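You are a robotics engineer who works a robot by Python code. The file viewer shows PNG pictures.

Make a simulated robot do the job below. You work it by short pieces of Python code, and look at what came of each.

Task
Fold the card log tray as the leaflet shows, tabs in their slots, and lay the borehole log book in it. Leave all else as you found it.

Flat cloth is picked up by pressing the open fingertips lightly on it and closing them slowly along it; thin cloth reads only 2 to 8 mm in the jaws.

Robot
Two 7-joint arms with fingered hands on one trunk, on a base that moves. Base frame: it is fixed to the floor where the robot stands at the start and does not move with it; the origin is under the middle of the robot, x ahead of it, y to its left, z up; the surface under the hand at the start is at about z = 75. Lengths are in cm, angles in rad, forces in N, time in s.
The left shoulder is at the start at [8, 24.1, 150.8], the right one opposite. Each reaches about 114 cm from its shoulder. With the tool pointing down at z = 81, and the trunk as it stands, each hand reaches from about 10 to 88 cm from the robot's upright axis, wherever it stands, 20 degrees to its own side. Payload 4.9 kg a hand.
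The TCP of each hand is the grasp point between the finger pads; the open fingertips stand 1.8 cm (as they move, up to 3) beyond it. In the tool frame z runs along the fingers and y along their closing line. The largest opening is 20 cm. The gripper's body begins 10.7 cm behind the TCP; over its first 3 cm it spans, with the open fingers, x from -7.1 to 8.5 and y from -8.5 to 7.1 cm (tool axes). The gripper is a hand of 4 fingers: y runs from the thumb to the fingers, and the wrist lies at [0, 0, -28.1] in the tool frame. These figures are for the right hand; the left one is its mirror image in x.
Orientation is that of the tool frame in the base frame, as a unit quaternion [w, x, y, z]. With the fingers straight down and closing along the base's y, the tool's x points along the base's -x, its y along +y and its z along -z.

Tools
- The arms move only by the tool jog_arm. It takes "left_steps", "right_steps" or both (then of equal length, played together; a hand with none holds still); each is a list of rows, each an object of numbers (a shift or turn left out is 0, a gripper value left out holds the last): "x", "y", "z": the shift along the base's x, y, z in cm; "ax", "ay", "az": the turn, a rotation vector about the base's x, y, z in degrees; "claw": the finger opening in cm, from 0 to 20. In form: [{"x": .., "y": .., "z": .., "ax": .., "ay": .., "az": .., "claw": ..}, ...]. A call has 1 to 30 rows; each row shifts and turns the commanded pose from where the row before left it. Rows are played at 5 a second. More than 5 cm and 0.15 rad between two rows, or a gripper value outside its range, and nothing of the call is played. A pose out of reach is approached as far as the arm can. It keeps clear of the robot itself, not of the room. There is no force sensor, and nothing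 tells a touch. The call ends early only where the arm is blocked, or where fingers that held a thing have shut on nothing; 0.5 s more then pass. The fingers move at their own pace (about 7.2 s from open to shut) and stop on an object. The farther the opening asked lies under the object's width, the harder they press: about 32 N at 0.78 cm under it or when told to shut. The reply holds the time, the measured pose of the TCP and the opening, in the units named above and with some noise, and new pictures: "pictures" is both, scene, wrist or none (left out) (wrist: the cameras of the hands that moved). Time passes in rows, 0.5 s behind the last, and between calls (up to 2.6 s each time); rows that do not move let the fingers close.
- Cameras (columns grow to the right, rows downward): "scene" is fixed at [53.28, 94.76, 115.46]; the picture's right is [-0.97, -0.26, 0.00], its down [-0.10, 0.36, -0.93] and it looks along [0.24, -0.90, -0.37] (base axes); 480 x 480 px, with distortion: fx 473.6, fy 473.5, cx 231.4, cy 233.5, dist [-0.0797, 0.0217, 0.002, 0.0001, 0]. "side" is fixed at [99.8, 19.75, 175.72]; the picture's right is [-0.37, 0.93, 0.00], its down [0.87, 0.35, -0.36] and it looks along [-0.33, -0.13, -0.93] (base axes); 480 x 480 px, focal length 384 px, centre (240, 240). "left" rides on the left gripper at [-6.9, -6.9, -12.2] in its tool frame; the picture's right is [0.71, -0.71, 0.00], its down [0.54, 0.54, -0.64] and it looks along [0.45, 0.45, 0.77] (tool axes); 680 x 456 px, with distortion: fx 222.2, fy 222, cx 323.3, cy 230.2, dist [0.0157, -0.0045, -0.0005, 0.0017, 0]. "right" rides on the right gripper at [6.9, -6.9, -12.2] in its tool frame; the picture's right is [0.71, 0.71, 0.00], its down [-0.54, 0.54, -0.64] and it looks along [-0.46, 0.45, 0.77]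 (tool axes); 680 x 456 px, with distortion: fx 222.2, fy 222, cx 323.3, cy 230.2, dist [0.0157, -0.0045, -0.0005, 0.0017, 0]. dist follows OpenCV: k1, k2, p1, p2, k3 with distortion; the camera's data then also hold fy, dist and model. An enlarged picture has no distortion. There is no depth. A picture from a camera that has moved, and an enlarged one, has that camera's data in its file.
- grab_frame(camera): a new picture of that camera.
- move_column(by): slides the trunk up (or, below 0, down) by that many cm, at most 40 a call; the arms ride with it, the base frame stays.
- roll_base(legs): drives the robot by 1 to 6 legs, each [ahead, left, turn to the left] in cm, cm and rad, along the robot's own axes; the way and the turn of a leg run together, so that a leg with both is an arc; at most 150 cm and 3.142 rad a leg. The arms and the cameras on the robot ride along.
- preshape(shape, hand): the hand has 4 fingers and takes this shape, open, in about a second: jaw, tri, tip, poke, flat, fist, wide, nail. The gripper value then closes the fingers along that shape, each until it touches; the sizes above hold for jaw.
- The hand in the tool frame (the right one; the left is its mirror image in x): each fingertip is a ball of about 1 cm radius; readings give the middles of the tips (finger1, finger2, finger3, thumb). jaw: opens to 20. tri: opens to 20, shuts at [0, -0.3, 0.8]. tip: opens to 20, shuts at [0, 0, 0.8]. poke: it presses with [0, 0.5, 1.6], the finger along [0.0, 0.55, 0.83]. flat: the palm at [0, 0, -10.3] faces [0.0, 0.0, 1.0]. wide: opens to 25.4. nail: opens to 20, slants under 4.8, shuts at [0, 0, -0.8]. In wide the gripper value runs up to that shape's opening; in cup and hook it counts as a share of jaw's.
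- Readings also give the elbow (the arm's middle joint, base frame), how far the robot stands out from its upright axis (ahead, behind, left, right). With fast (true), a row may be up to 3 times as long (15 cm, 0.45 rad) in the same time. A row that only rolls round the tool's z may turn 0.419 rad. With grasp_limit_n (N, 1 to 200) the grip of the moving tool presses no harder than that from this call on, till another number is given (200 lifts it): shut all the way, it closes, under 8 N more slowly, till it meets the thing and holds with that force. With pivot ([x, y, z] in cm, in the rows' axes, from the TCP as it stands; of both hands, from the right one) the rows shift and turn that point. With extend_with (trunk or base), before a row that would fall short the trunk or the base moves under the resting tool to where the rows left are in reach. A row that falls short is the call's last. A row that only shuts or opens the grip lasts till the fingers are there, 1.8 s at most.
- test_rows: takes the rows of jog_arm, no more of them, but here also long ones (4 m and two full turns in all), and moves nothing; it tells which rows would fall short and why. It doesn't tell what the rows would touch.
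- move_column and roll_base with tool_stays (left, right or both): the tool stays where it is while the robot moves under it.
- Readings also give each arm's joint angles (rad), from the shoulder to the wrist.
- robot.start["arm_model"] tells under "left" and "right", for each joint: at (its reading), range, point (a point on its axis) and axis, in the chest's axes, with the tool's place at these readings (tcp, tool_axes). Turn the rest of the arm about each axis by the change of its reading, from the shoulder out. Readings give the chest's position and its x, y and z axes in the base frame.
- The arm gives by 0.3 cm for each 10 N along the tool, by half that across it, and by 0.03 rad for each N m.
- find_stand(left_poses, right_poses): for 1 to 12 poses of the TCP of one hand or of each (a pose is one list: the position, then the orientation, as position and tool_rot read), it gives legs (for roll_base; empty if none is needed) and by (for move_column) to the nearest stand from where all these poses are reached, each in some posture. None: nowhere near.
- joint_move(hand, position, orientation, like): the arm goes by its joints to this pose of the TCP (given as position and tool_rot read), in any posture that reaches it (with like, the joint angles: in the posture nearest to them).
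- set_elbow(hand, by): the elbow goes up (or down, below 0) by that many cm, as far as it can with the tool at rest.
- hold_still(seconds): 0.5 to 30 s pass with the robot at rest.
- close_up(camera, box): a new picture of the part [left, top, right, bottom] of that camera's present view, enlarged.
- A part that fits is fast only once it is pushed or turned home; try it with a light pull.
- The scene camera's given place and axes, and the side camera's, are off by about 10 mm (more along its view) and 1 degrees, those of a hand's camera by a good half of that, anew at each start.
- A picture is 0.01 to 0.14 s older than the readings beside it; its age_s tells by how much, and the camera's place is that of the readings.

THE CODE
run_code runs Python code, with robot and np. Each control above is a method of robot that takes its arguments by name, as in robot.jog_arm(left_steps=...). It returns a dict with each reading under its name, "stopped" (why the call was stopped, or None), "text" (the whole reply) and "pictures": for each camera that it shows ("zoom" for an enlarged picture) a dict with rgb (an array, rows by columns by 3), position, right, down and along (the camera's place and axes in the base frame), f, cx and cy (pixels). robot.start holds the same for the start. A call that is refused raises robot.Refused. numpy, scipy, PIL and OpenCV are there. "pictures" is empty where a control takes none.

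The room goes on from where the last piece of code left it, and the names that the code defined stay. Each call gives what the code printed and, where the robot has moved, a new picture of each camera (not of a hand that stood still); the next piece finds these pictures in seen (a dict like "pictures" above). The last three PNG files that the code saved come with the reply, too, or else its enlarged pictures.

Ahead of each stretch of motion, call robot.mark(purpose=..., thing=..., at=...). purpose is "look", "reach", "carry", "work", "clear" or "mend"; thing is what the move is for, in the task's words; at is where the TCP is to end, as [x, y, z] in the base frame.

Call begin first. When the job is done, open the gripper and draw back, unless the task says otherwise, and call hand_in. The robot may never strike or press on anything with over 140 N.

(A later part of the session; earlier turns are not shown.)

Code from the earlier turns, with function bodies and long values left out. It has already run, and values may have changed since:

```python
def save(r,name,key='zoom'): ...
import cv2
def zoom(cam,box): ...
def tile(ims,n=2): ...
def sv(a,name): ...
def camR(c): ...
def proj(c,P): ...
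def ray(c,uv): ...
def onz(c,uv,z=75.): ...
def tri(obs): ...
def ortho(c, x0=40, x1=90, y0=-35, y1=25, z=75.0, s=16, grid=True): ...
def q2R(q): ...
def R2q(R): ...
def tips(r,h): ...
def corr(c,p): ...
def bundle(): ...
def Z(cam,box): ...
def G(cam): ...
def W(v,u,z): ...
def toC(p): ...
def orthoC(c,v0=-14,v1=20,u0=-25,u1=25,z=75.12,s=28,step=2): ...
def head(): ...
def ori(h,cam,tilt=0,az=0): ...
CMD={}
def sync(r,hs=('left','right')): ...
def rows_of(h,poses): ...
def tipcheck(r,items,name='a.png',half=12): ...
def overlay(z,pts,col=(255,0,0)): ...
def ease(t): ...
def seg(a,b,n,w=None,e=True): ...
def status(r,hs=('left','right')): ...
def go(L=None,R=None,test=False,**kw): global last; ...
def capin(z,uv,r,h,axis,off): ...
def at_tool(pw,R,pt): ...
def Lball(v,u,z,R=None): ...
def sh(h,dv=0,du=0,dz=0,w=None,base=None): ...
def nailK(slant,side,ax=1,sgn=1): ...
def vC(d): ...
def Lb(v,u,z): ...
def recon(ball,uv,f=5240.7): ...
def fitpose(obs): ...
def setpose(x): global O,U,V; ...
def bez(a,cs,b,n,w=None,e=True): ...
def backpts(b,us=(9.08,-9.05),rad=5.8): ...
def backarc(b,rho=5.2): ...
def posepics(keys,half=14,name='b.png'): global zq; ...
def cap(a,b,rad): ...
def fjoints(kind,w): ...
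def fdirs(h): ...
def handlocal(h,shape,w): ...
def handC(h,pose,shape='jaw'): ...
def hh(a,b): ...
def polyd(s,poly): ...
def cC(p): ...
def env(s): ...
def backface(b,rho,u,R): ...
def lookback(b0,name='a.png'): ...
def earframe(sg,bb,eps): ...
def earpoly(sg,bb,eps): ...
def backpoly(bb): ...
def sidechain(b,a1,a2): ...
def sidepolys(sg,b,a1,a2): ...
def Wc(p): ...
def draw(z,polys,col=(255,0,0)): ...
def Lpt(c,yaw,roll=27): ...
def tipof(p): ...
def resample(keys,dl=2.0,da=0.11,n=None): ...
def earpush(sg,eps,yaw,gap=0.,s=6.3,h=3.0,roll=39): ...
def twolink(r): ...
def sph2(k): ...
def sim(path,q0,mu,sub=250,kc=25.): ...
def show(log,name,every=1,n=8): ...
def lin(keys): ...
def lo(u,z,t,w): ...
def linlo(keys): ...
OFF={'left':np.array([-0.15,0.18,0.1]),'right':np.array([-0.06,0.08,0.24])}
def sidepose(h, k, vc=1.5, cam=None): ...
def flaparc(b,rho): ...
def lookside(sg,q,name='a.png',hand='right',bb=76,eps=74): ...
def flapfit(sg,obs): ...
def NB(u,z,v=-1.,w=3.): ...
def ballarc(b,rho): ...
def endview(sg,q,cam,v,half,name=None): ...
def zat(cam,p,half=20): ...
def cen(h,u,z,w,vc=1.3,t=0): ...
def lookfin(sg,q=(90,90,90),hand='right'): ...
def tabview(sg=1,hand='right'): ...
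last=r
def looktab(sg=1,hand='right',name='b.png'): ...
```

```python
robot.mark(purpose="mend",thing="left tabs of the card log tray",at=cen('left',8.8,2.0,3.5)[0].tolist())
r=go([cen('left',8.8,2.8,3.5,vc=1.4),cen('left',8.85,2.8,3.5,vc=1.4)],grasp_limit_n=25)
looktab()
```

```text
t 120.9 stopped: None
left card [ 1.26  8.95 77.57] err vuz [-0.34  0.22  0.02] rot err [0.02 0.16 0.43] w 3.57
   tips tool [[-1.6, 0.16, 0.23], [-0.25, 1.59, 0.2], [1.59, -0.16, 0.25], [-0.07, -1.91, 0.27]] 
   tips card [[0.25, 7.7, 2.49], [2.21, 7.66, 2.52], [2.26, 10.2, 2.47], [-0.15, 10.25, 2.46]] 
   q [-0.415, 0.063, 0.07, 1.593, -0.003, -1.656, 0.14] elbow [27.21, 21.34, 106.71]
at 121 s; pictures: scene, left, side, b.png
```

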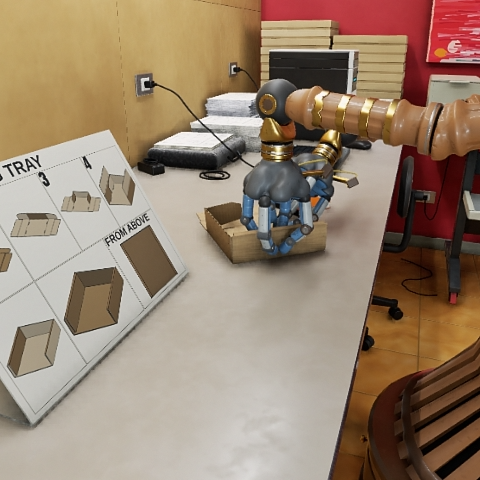

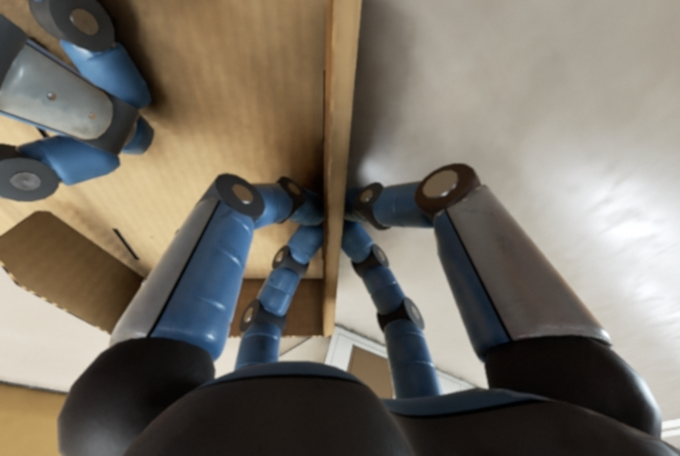

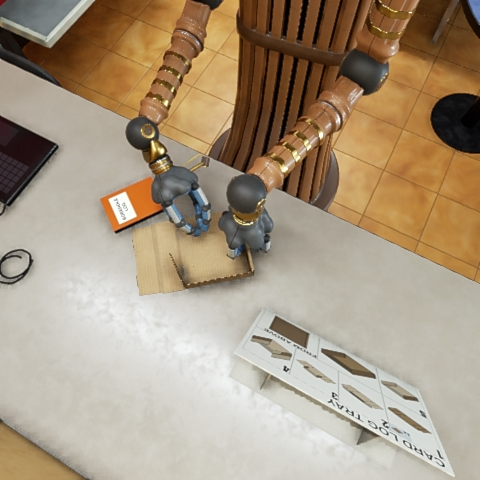

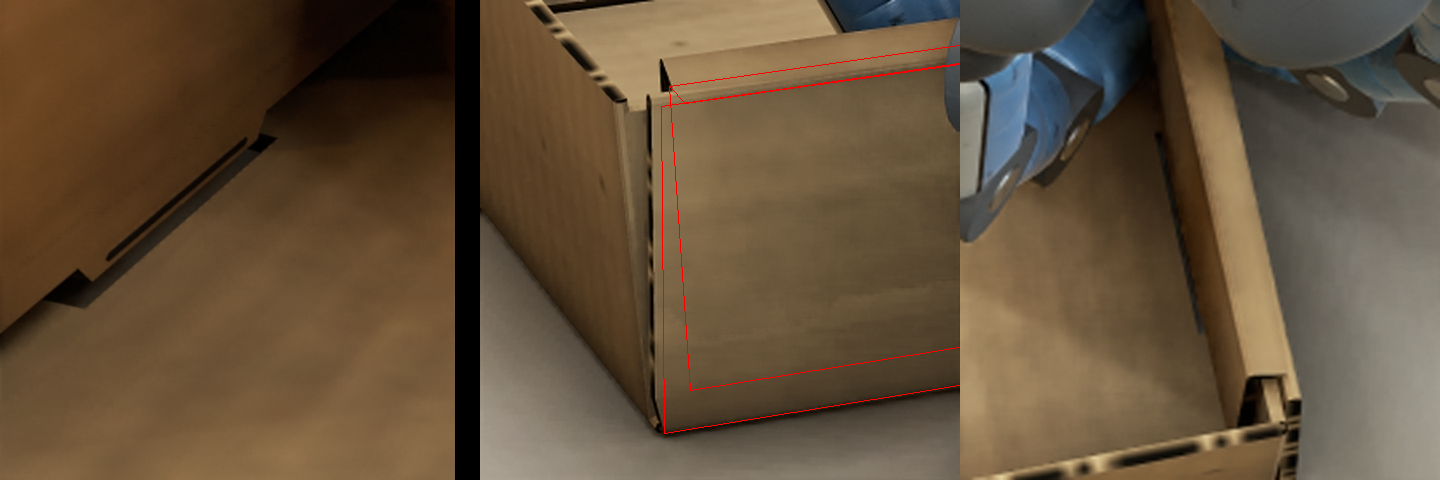

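```python
def lowf(h,R_): return int(np.argmin([(R_@d)[2] for d in fdirs(h)]))
def presspose(h,v,u,z,az,tilt,cam,back=0.6):
    R_=ori(h,cam,tilt,az); d=fdirs(h)[lowf(h,R_)]
    pt=d*(1.7+back*0.62)+np.array([0,0,0.8-back*0.79])
    return (at_tool(Wc(np.array([v,u,z])-OFF[h]),R_,pt),R_,1.5)
Lnow=(np.array(last['left_position']),CMD['left'][1],3.6)
for tl in(0,12):
    Lh=handC('left',(Lnow[0],ori('left',180,tl,0),3.6))
    for az in(205,220,235):
        print(tl,az,[[hh(handC('right',presspose('right',v,8.7,7.2,az,t,az-135)),Lh) for v in(-7.5,-8.8)] for t in(45,52)])
```

```text
0 205 [[(-2.29, 0, 5), (-2.19, 0, 5)], [(-2.31, 0, 5), (-2.51, 0, 5)]]
0 220 [[(-2.19, 0, 5), (-1.96, 0, 5)], [(-2.35, 0, 5), (-2.39, 0, 5)]]
0 235 [[(-2.01, 0, 5), (-1.77, 0, 5)], [(-2.36, 0, 5), (-2.21, 0, 5)]]
12 205 [[(-2.88, 0, 5), (-1.94, 0, 5)], [(-2.16, 0, 5), (-1.39, 0, 5)]]
12 220 [[(-2.82, 0, 5), (-1.77, 0, 5)], [(-2.14, 0, 5), (-1.26, 0, 5)]]
12 235 [[(-2.7, 0, 5), (-1.55, 0, 5)], [(-2.12, 0, 5), (-1.14, 0, 5)]]
at 121 s; pictures: none, as the robot has not moved
```

```python
Rh=handC('right',(np.array(last['right_position']),CMD['right'][1],1.5))
print([hh(handC('left',cen('left',8.85,2.2,3.6,vc=1.4,t=t)),Rh) for t in(0,-4,-7,-10)])
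Lp=[cen('left',8.85,2.7,0.,vc=1.4),cen('left',8.85,2.45,0.,vc=1.4,t=-1.5),cen('left',8.85,2.15,0.,vc=1.4,t=-3),cen('left',8.85,1.85,0.,vc=1.4,t=-4.5),cen('left',8.85,1.6,0.,vc=1.4,t=-6)]
robot.mark(purpose="work",thing="left tabs of the card log tray",at=Lp[-1][0].tolist())
r=go(Lp,grasp_limit_n=40)
looktab()
```

```text
[(2.85, 0, 0), (2.58, 0, 0), (2.38, 0, 0), (2.21, 0, 0)]
t 122.3 stopped: None
left card [ 1.48  8.93 77.26] err vuz [-0.12  0.2   0.91] rot err [-0.38 -0.27  0.25] w 3.71
   tips tool [[-1.4, 0.31, -0.06], [-0.25, 1.32, 0.01], [1.35, -0.42, 0.09], [-0.02, -1.7, 0.21]] 
   tips card [[0.71, 7.72, 2.35], [2.24, 7.83, 2.29], [2.13, 10.19, 2.44], [0.26, 10.13, 2.32]] 
   q [-0.429, 0.117, 0.054, 1.515, -0.063, -1.71, 0.162] elbow [29.25, 20.32, 107.02]
at 122 s; pictures: scene, left, side, b.png
```

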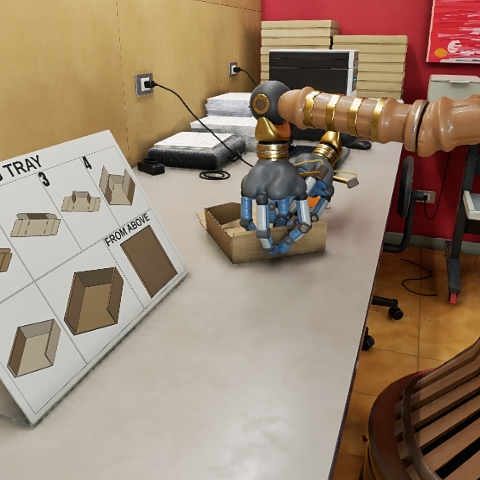

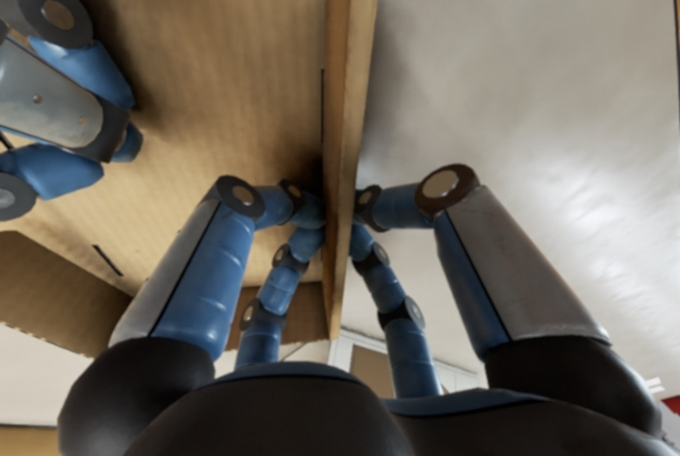

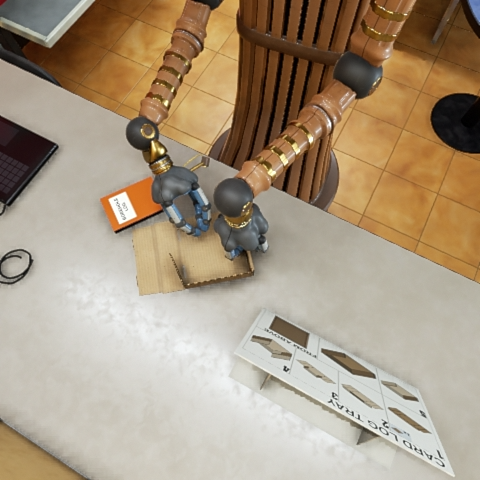

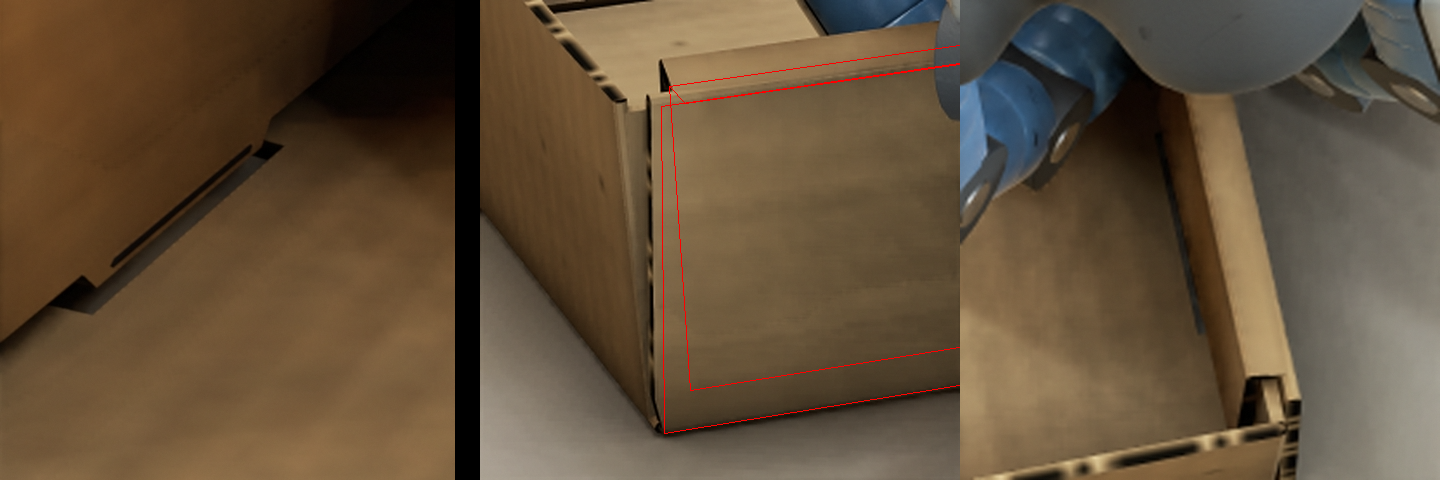

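```python
def avgz(cam,p,half,n=3):
    zs_=[zat(cam,p,half) for _ in range(n if cam in('side','scene') else 1)]; z=dict(zs_[0]); z['rgb']=np.mean([a['rgb'] for a in zs_],0).astype(np.uint8); return z
def gam(im,g=0.6): return (255*(im/255.)**g).astype(np.uint8)
ims=[orthoC(avgz('side',Wc((8,u,.27)),12),4,12,u-4,u+4,s=60,step=1) for u in(-10,-15.5,-20)]
sv(tile(ims,3),'a.png')
ze1=avgz('scene',Wc((10,9,5.5)),10); ze2=avgz('side',Wc((10,9,5.5)),10)
up=lambda im:cv2.resize(gam(im[120:360,120:360],.8),None,fx=3,fy=3,interpolation=cv2.INTER_CUBIC)
sv(tile([up(ze1['rgb']),up(ze2['rgb'])]),'b.png')
zt1=zat('right',Wc((-7,8.6,0.5)),17); zt2=zat('right',Wc((-3.6,8.6,0.5)),17); zt3=zat('left',Wc((-6.8,8.6,0.4)),20); zt4=zat('left',Wc((-3.8,8.6,0.4)),20)
sv(tile([gam(z['rgb'],.5) for z in(zt1,zt2,zt3,zt4)]),'c.png')
```

```text
at 122 s; pictures: a.png, b.png, c.png
```

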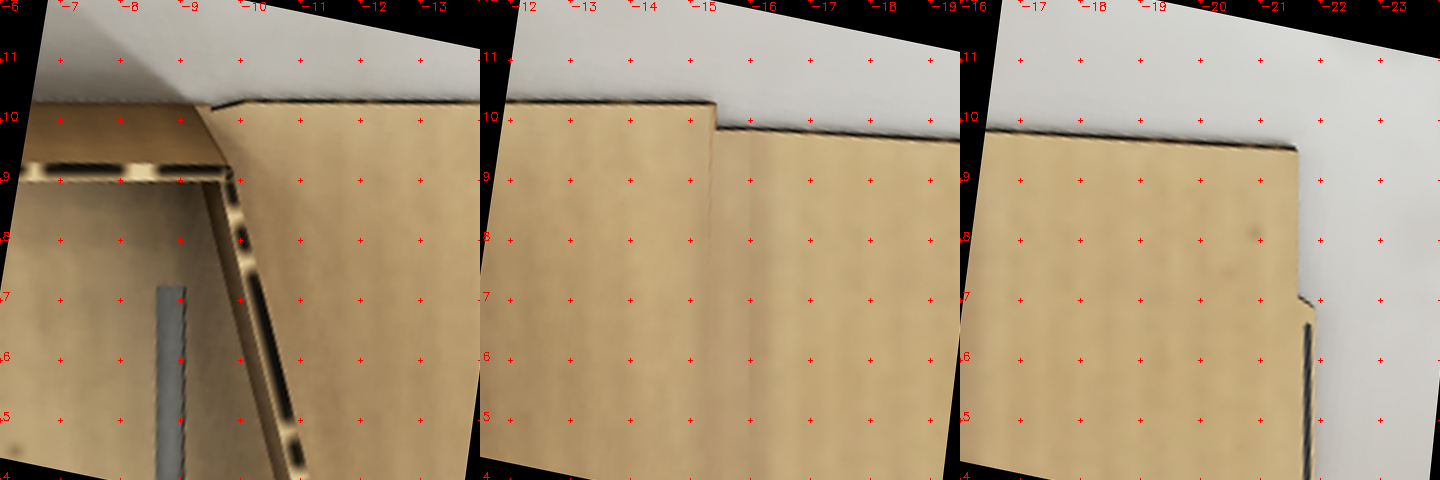

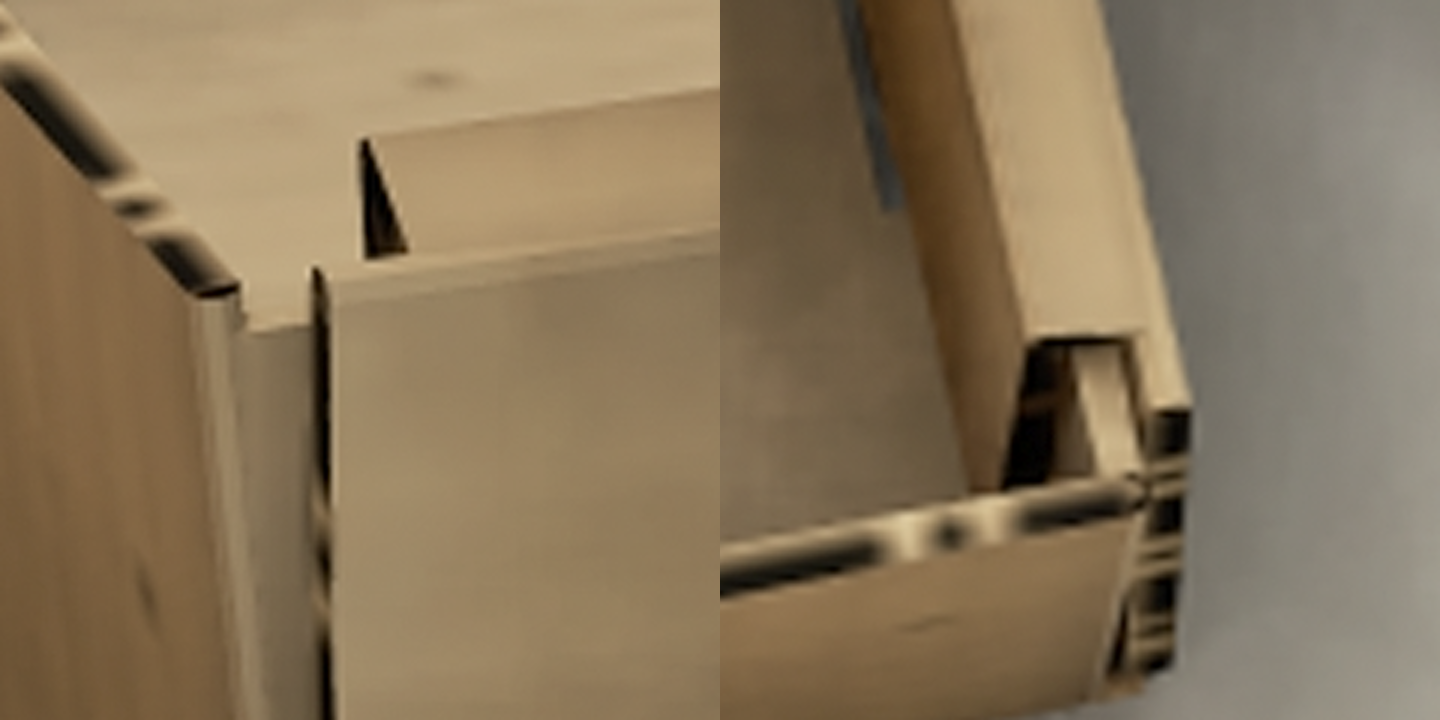

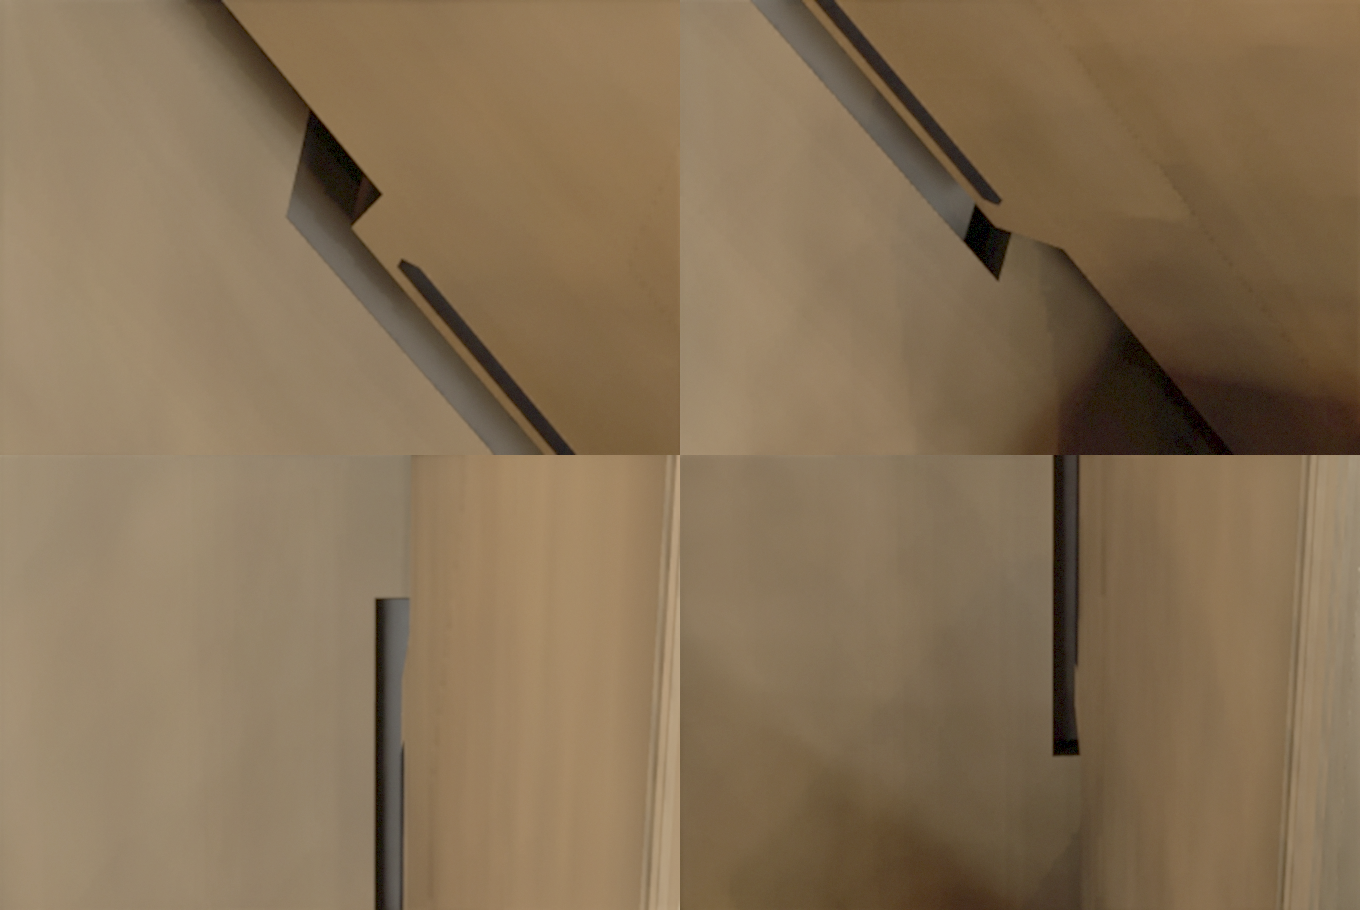

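```python
res_=[]
for tl,azl in((15,0),(20,0),(22,30),(28,45),(25,90)):
    Lp_=(Wc((1.45,8.93,2.6)),ori('left',180,tl,azl),3.6); Lh=handC('left',Lp_)
    bw=round(float(polyd(Lh,backpoly(85)).min()),1)
    for az in(205,225,245):
        for t in(50,60,68):
            for dc in(-135,-45):
                H=handC('right',presspose('right',-8.3,8.75,7.2,az,t,az+dc,back=0.2))
                res_.append((hh(H,Lh),tl,azl,bw,az,t,dc,env(H)['table'],env(H)['book']))
for key in((15,0),(20,0),(22,30),(28,45),(25,90)):
    for a in sorted([x for x in res_ if x[1:3]==key],reverse=True)[:5]: print(a)
    print('  t=50/60 best:',max(x for x in res_ if x[1:3]==key and x[5]==50),max(x for x in res_ if x[1:3]==key and x[5]==60))
```

```text
((1.56, 1, 5), 15, 0, 1.9, 205, 68, -45, 3.78, 11.8)
((1.56, 0, 5), 15, 0, 1.9, 205, 68, -135, 3.78, 11.8)
((1.38, 1, 5), 15, 0, 1.9, 225, 68, -45, 3.78, 8.9)
((1.38, 0, 5), 15, 0, 1.9, 225, 68, -135, 3.78, 8.9)
((1.01, 2, 0), 15, 0, 1.9, 245, 68, -45, 3.78, 7.5)
  t=50/60 best: ((-0.48, 1, 5), 15, 0, 1.9, 245, 50, -45, 5.83, 11.4) ((0.36, 1, 5), 15, 0, 1.9, 205, 60, -45, 4.68, 12.9)
((3.02, 1, 5), 20, 0, 1.5, 205, 68, -45, 3.78, 11.8)
((3.02, 0, 5), 20, 0, 1.5, 205, 68, -135, 3.78, 11.8)
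((2.8, 1, 5), 20, 0, 1.5, 225, 68, -45, 3.78, 8.9)
((2.8, 0, 5), 20, 0, 1.5, 225, 68, -135, 3.78, 8.9)
((1.83, 1, 5), 20, 0, 1.5, 205, 60, -45, 4.68, 12.9)
  t=50/60 best: ((1.01, 1, 5), 20, 0, 1.5, 245, 50, -45, 5.83, 11.4) ((1.83, 1, 5), 20, 0, 1.5, 205, 60, -45, 4.68, 12.9)
((3.53, 2, 0), 22, 30, 1.6, 205, 68, -45, 3.78, 11.8)
((3.53, 1, 0), 22, 30, 1.6, 205, 68, -135, 3.78, 11.8)
((2.75, 2, 0), 22, 30, 1.6, 225, 68, -45, 3.78, 8.9)
((2.75, 1, 0), 22, 30, 1.6, 225, 68, -135, 3.78, 8.9)
((2.43, 1, 5), 22, 30, 1.6, 225, 60, -45, 4.68, 10.5)
  t=50/60 best: ((1.0, 1, 5), 22, 30, 1.6, 205, 50, -45, 5.83, 14.5) ((2.43, 1, 5), 22, 30, 1.6, 225, 60, -45, 4.68, 10.5)
((3.35, 2, 0), 28, 45, 1.5, 205, 68, -45, 3.78, 11.8)
((3.35, 1, 0), 28, 45, 1.5, 205, 68, -135, 3.78, 11.8)
((3.27, 2, 0), 28, 45, 1.5, 205, 60, -45, 4.68, 12.9)
((3.27, 1, 0), 28, 45, 1.5, 205, 60, -135, 4.68, 12.9)
((2.99, 2, 0), 28, 45, 1.5, 225, 68, -45, 3.78, 8.9)
  t=50/60 best: ((2.49, 1, 5), 28, 45, 1.5, 205, 50, -45, 5.83, 14.5) ((3.27, 2, 0), 28, 45, 1.5, 205, 60, -45, 4.68, 12.9)
((1.17, 2, 0), 25, 90, 3.8, 205, 68, -45, 3.78, 11.8)
((1.17, 1, 0), 25, 90, 3.8, 205, 68, -135, 3.78, 11.8)
((1.08, 2, 0), 25, 90, 3.8, 205, 60, -45, 4.68, 12.9)
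((1.08, 1, 0), 25, 90, 3.8, 205, 60, -135, 4.68, 12.9)
((0.91, 2, 0), 25, 90, 3.8, 205, 50, -45, 5.83, 14.5)
  t=50/60 best: ((0.91, 2, 0), 25, 90, 3.8, 205, 50, -45, 5.83, 14.5) ((1.08, 2, 0), 25, 90, 3.8, 205, 60, -45, 4.68, 12.9)
at 122 s; pictures: none, as the robot has not moved
```

```python
r=go([cen('left',8.85,1.35,0.,vc=1.4,t=-7),cen('left',8.85,1.1,0.,vc=1.4,t=-8),cen('left',8.85,0.9,0.,vc=1.4,t=-9)],grasp_limit_n=30)
looktab()
```

```text
t 123.3 stopped: None
left card [ 1.47  8.82 77.18] err vuz [-0.13  0.09  1.53] rot err [-0.38 -0.45  0.06] w 3.74
   tips tool [[-1.4, 0.31, -0.06], [-0.43, 1.28, -0.12], [1.26, -0.47, 0.0], [-0.02, -1.7, 0.21]] 
   tips card [[0.7, 7.61, 2.21], [2.07, 7.6, 2.27], [2.02, 10.03, 2.51], [0.25, 10.02, 2.29]] 
   q [-0.435, 0.147, 0.044, 1.47, -0.091, -1.735, 0.173] elbow [30.41, 19.58, 107.39]
at 123 s; pictures: scene, side, b.png
```

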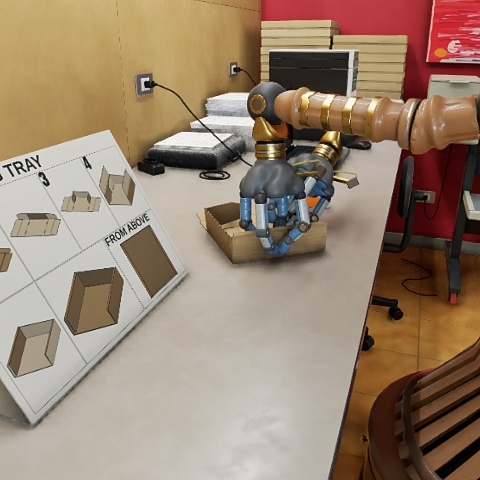

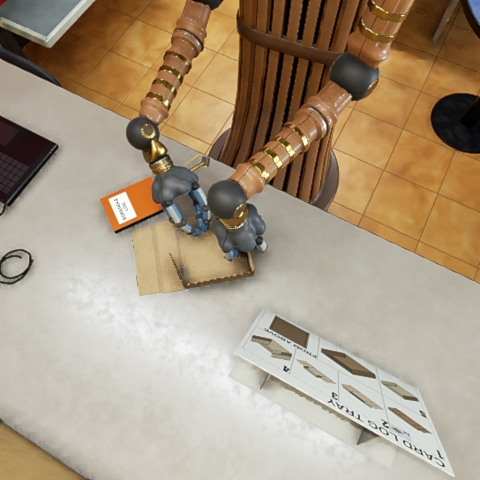

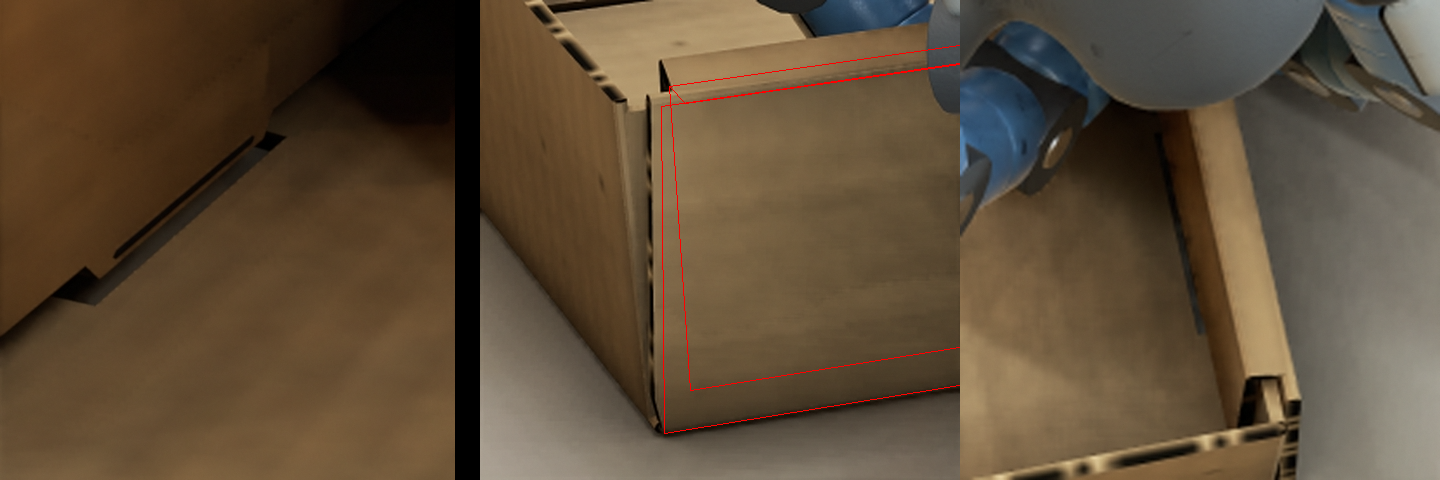

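```python
Lend=(Wc(np.array([1.45,8.9,2.6])-OFF['left']),ori('left',180,21,8),3.5)
Lp=[cen('left',8.85,1.5,3.5,vc=1.4,t=-8),cen('left',8.85,2.1,3.5,vc=1.4,t=-7),cen('left',8.85,2.35,3.5,vc=1.4,t=-6)]
Lp+=seg(Lp[-1],Lend,8)
OFF['right']=np.array([-0.05,0.05,0.25])
hov=presspose('right',-8.4,8.85,8.4,225,58,90,back=0.35)
keys=[tuple(CMD['right']),sh('right',-0.3,0,3),(Wc((-9.5,1.5,9.3)),ori('right',100,55,217),1.5),hov]
Rp=resample(keys,dl=1.6,da=0.08)
Lh=handC('left',Lend)
for p in Rp:
    H=handC('right',p); print(cC(p[0]),hh(H,Lh),round(min(polyd(H,q).min() for q in sidepolys(1,90,70,110)),2),env(H))
Rp=[tuple(CMD['right'])]*10+Rp
t=go(Lp,Rp,test=True)
```

```text
[-5.79 -2.93  2.97] (5.07, 0, 0) 7.18 {'leaf': 25.5, 'book': 2.3, 'table': 0.28}
[-5.9  -2.93  4.16] (4.89, 0, 0) 7.64 {'leaf': 25.8, 'book': 3.1, 'table': 1.47}
[-6.08 -2.82  5.3 ] (4.74, 0, 0) 8.0 {'leaf': 26.1, 'book': 3.8, 'table': 2.59}
[-6.62 -2.3   6.44] (4.67, 0, 0) 8.08 {'leaf': 26.6, 'book': 4.2, 'table': 3.68}
[-7.54 -1.31  7.58] (4.41, 0, 0) 7.38 {'leaf': 27.3, 'book': 4.8, 'table': 4.78}
[-8.57 -0.06  8.54] (4.51, 0, 0) 6.19 {'leaf': 28.0, 'book': 5.8, 'table': 5.7}
[-9.36  1.18  9.19] (4.84, 1, 0) 5.1 {'leaf': 28.5, 'book': 6.9, 'table': 5.97}
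[-9.66  2.3   9.49] (4.7, 1, 0) 4.23 {'leaf': 28.6, 'book': 8.0, 'table': 6.05}
[-9.61  3.73  9.72] (4.4, 1, 0) 3.18 {'leaf': 28.3, 'book': 9.3, 'table': 6.14}
[-9.31  5.3   9.89] (4.19, 1, 0) 2.07 {'leaf': 27.7, 'book': 10.4, 'table': 6.18}
[-8.87  6.83  9.99] (3.18, 0, 5) 1.36 {'leaf': 27.1, 'book': 11.0, 'table': 6.19}
[-8.38  8.17 10.04] (2.2, 0, 5) 0.92 {'leaf': 26.6, 'book': 11.5, 'table': 6.16}
[-7.95  9.2  10.05] (1.49, 0, 5) 0.71 {'leaf': 26.1, 'book': 11.9, 'table': 6.11}
every row is in reach
left
at 123 s; pictures: scene, side
```

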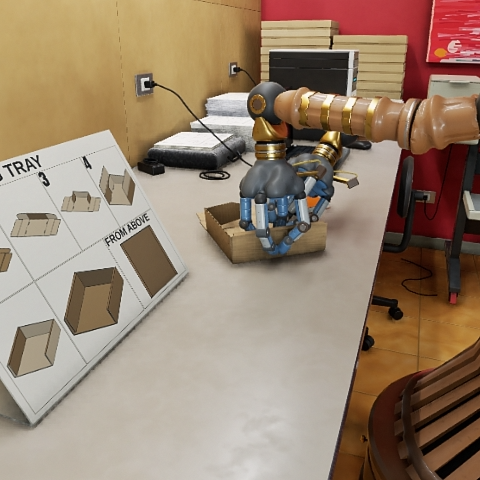

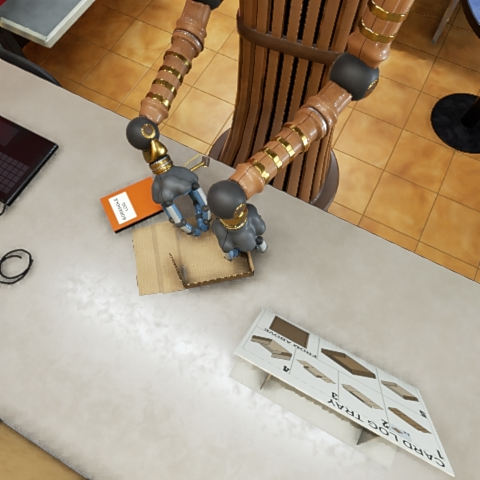

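```python
robot.mark(purpose="mend",thing="left tabs of the card log tray",at=Lend[0].tolist())
r=go(Lp,grasp_limit_n=10)
looktab(); sv(draw(Z('scene',[170,120,380,330]),sidepolys(1,90,70,110)+sidepolys(-1,0,0,0)),'a.png')
```

```text
t 126.0 stopped: None
left card [ 1.4   8.98 77.81] err vuz [-0.25  0.2   0.46] rot err [-0.11 -0.1   0.1 ] w 3.55
   tips tool [[-2.8, 0.0, 0.83], [0.08, 2.73, 0.81], [2.65, 0.03, 0.8], [-0.06, -2.66, 0.8]] 
   tips card [[-0.72, 6.97, 2.99], [2.99, 7.05, 1.6], [2.87, 10.77, 1.44], [-0.7, 10.79, 2.8]] 
   q [-0.318, 0.197, 0.166, 1.388, 0.255, -1.812, -0.019] elbow [32.7, 20.67, 108.13]
at 126 s; pictures: scene, left, side, b.png, a.png
```

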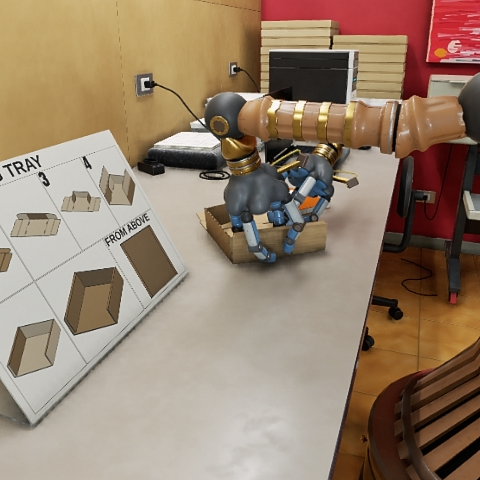

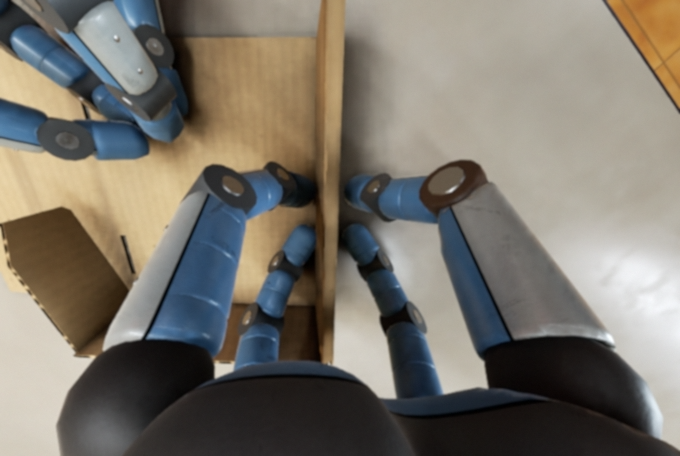

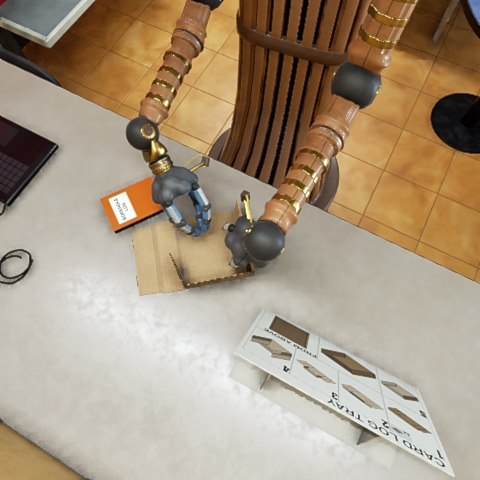

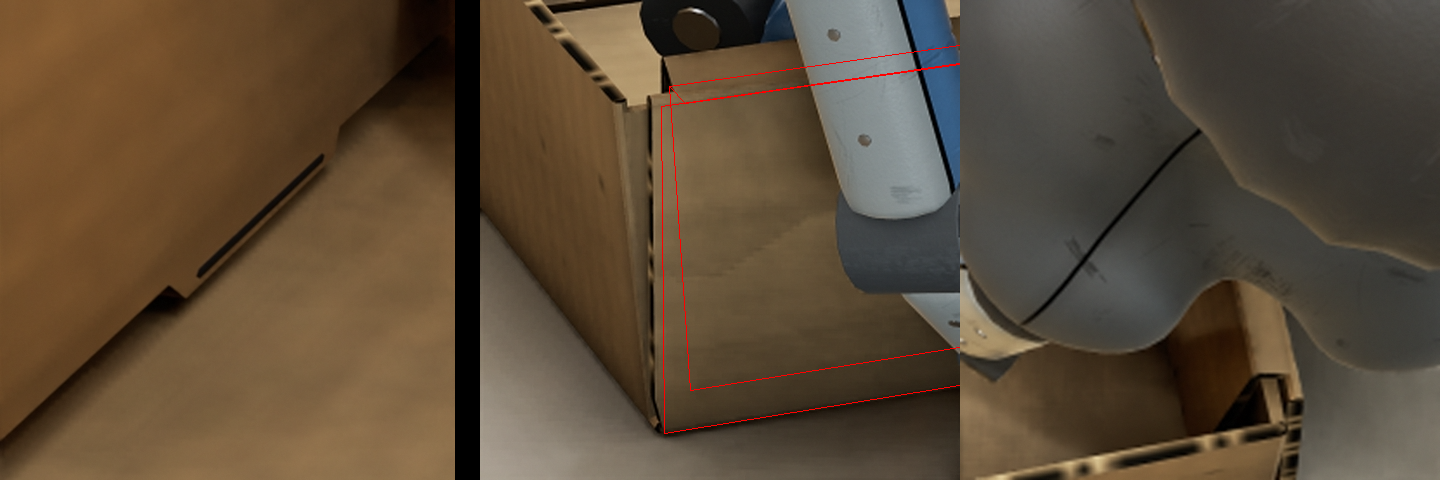

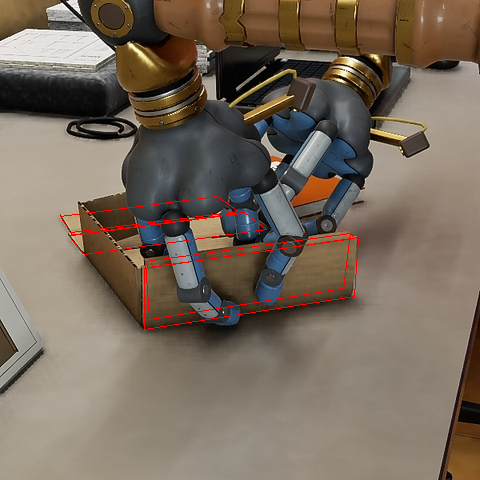

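```python
r=go([sh('left',0,0.05,0.3,w=1.5)]*2,grasp_limit_n=12)
looktab(name='c.png')
robot.mark(purpose="reach",thing="left top fold of the card log tray",at=hov[0].tolist())
r=go(None,Rp[10:]); status(r,['left'])
polys=sidepolys(1,90,70,110)
sv(tile([draw(zat('scene',Wc((-7,9,9)),40),polys),endview(1,(90,90,90),'scene',9,20),G('left')['rgb'][:,100:580]],3),'a.png')
```

```text
t 126.9 stopped: None
left card [ 1.43  8.93 77.84] err vuz [-0.22  0.1   0.19] rot err [0.17 0.27 0.01] w 3.35
   tips tool [[-1.66, 0.18, 0.32], [-0.08, 1.68, 0.28], [1.68, -0.13, 0.34], [0.08, -1.82, 0.42]] 
   tips card [[0.35, 7.63, 3.12], [2.4, 7.67, 2.38], [2.32, 10.19, 2.22], [0.12, 10.27, 2.98]] 
   q [-0.319, 0.197, 0.164, 1.384, 0.255, -1.815, -0.016] elbow [32.7, 20.67, 108.13]
t 130.1 stopped: None
right card [-8.07  9.33 84.79] err vuz [-0.13  0.13 -0.11] rot err [-0.1  -0.03  0.07] w 1.52
   tips tool [[1.68, -0.03, 0.84], [0.03, 1.76, 0.82], [-1.8, -0.06, 0.81], [0.03, -1.66, 0.76]] 
   tips card [[-6.96, 10.49, 10.92], [-6.32, 8.59, 9.53], [-8.3, 9.18, 7.98], [-8.78, 10.97, 9.56]] 
   q [0.073, -0.288, -0.131, 1.787, 0.974, -1.311, 0.079] elbow [11.85, -23.16, 106.75]
left card [ 1.43  9.   77.91] err vuz [-0.22  0.17  0.26] rot err [-0.01  0.13  0.05] w 3.08
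   tips tool [[-1.83, -0.02, 0.52], [-0.14, 1.8, 0.51], [1.75, -0.05, 0.35], [0.0, -1.9, 0.56]] 
   tips card [[0.03, 7.7, 3.1], [2.36, 7.59, 2.23], [2.41, 10.24, 2.24], [-0.04, 10.32, 2.95]] 
   q [-0.319, 0.195, 0.164, 1.391, 0.255, -1.819, -0.016] elbow [32.7, 20.67, 108.13]
at 130 s; pictures: scene, right, left, side, c.png, a.png
```

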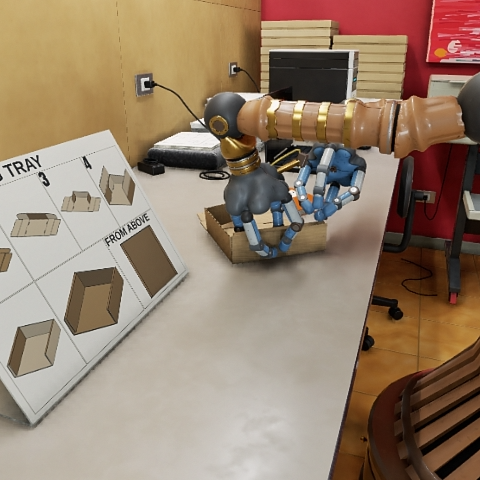

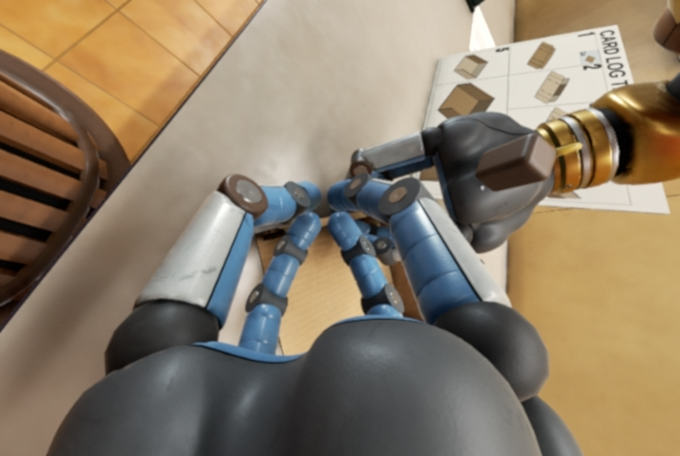

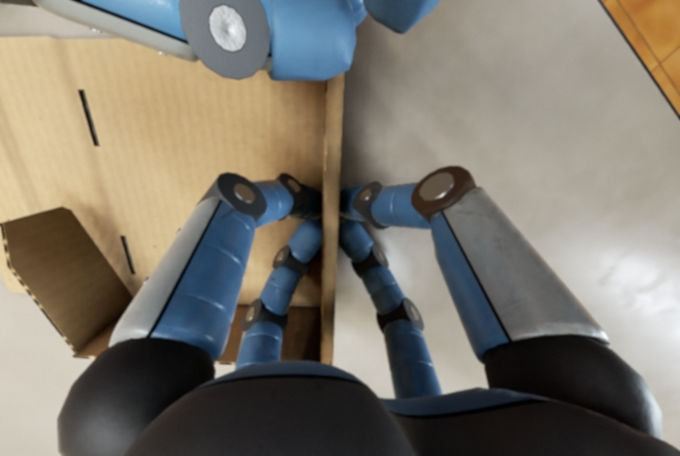

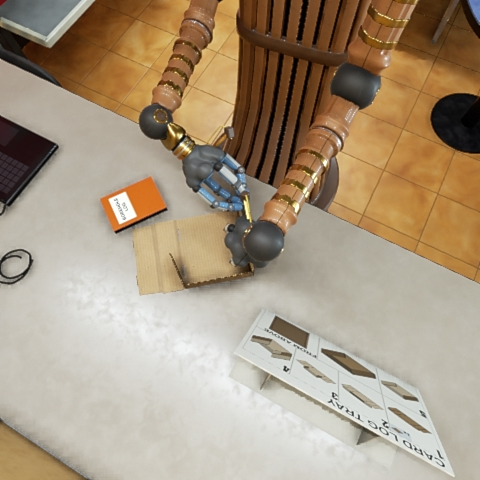

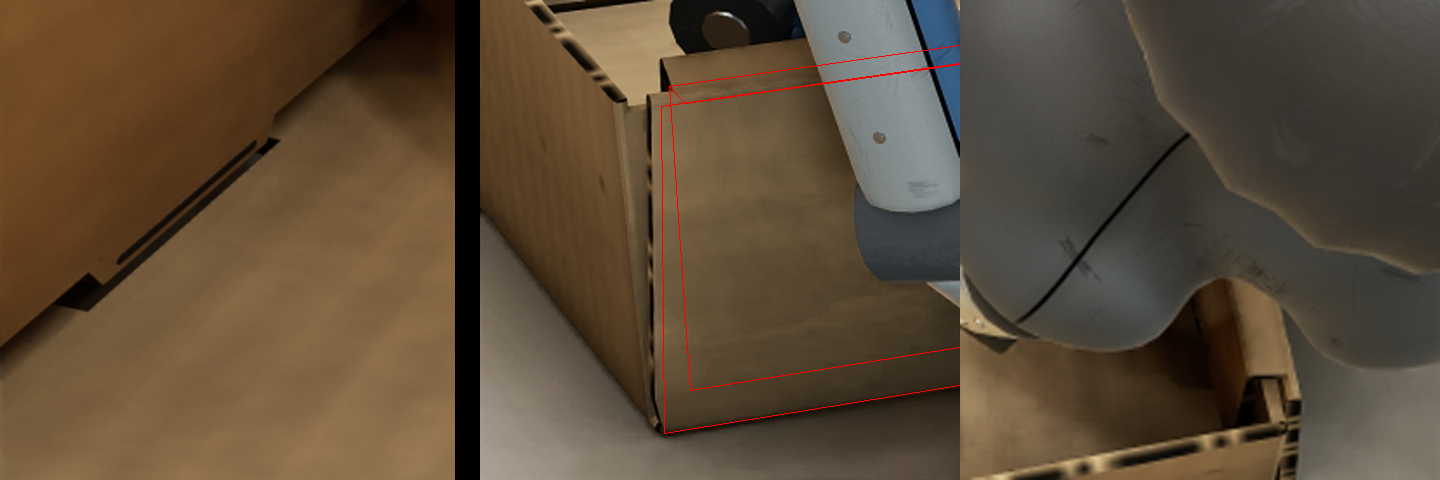

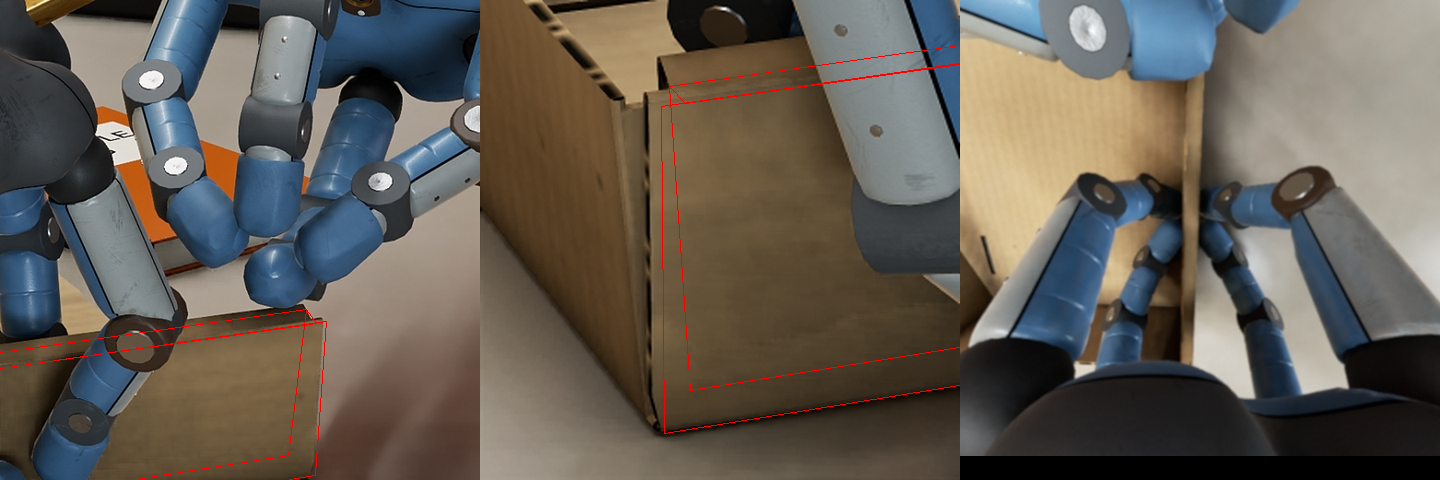

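```python
Rp=[sh('right',0,0,-d) for d in(0.3,0.7,1.1,1.5,1.9)]; Lp=[sh('left',0,0,-d) for d in(0.05,0.1,0.2,0.3,0.4)]
robot.mark(purpose="work",thing="left tabs of the card log tray",at=Rp[-1][0].tolist())
r=go(Lp,Rp)
def lookpress():
    sv(tile([draw(zat('scene',Wc((-7,9,7)),30),polys),endview(1,(90,90,90),'scene',9,20),gam(zat('left',Wc((-7,8.5,0.3)),30)['rgb'][:,100:580],.6)],3),'a.png')
lookpress()
```

```text
t 131.6 stopped: None
left card [ 1.52  9.1  77.56] err vuz [-0.13  0.27  0.31] rot err [-0.01  0.13  0.05] w 3.09
   tips tool [[-1.55, 0.05, 0.35], [-0.09, 1.69, 0.41], [1.57, -0.18, 0.29], [0.02, -1.7, 0.39]] 
   tips card [[0.42, 7.97, 2.82], [2.44, 7.82, 1.99], [2.32, 10.32, 2.03], [0.26, 10.31, 2.71]] 
   q [-0.318, 0.197, 0.164, 1.382, 0.253, -1.812, -0.017] elbow [32.7, 20.67, 108.13]
right card [-8.04  9.19 83.46] err vuz [-0.09 -0.01  0.46] rot err [-0.11 -0.11  0.21] w 1.52
   tips tool [[1.68, -0.03, 0.84], [0.03, 1.76, 0.82], [-0.7, -0.02, 0.3], [0.03, -1.66, 0.76]] 
   tips card [[-6.93, 10.35, 9.59], [-6.28, 8.45, 8.2], [-8.13, 9.12, 7.86], [-8.75, 10.83, 8.23]] 
   q [0.073, -0.274, -0.129, 1.742, 0.983, -1.293, 0.049] elbow [12.68, -22.59, 106.68]
at 132 s; pictures: scene, right, side, a.png
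```

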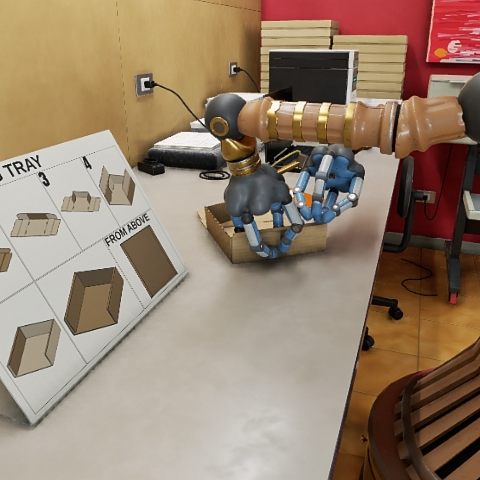

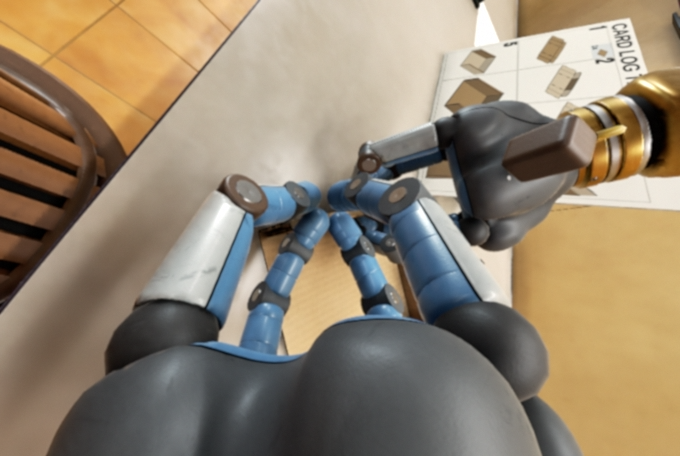

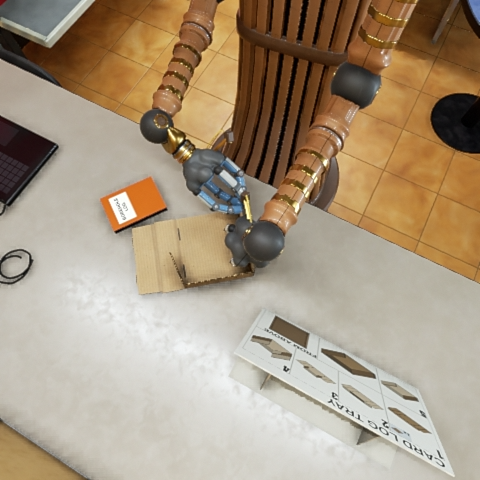

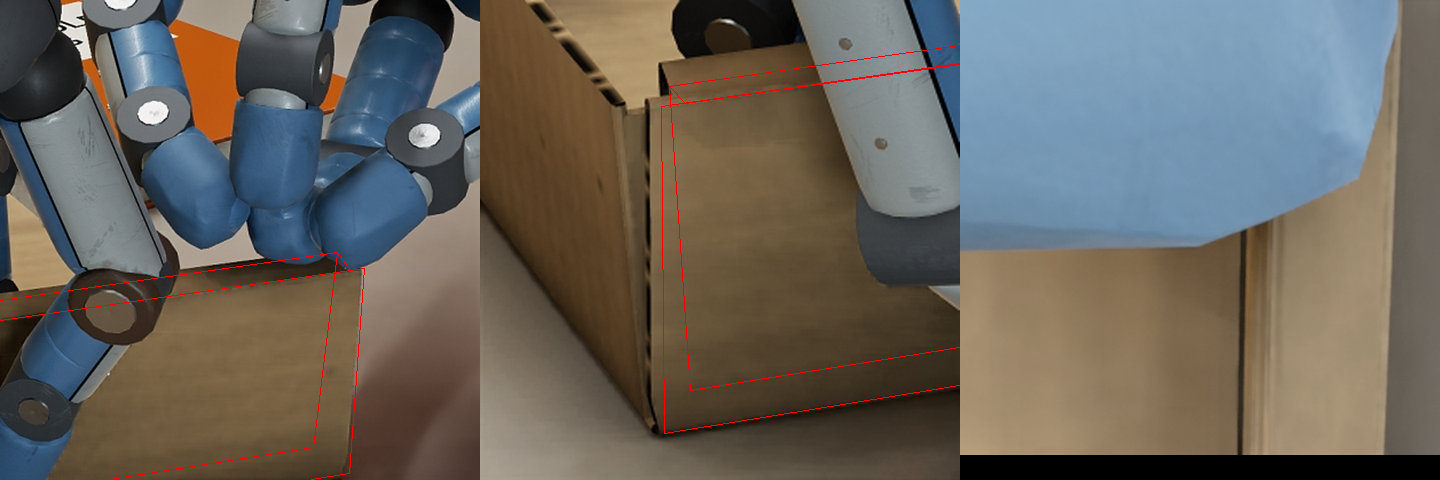

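```python
ze1b=avgz('scene',Wc((10,9,5.5)),10); ze2b=avgz('side',Wc((10,9,5.5)),10)
sv(tile([up(ze1b['rgb']),up(ze2b['rgb'])]),'b.png')
pl=sidepolys(1,90,70,110)+sidepolys(-1,0,0,0)+[backpoly(85)]
sv(tile([draw(Z('scene',[170,150,360,340]),pl),draw(Z('side',[125,175,305,355]),pl)]),'a.png')
```

```text
at 132 s; pictures: b.png, a.png
```

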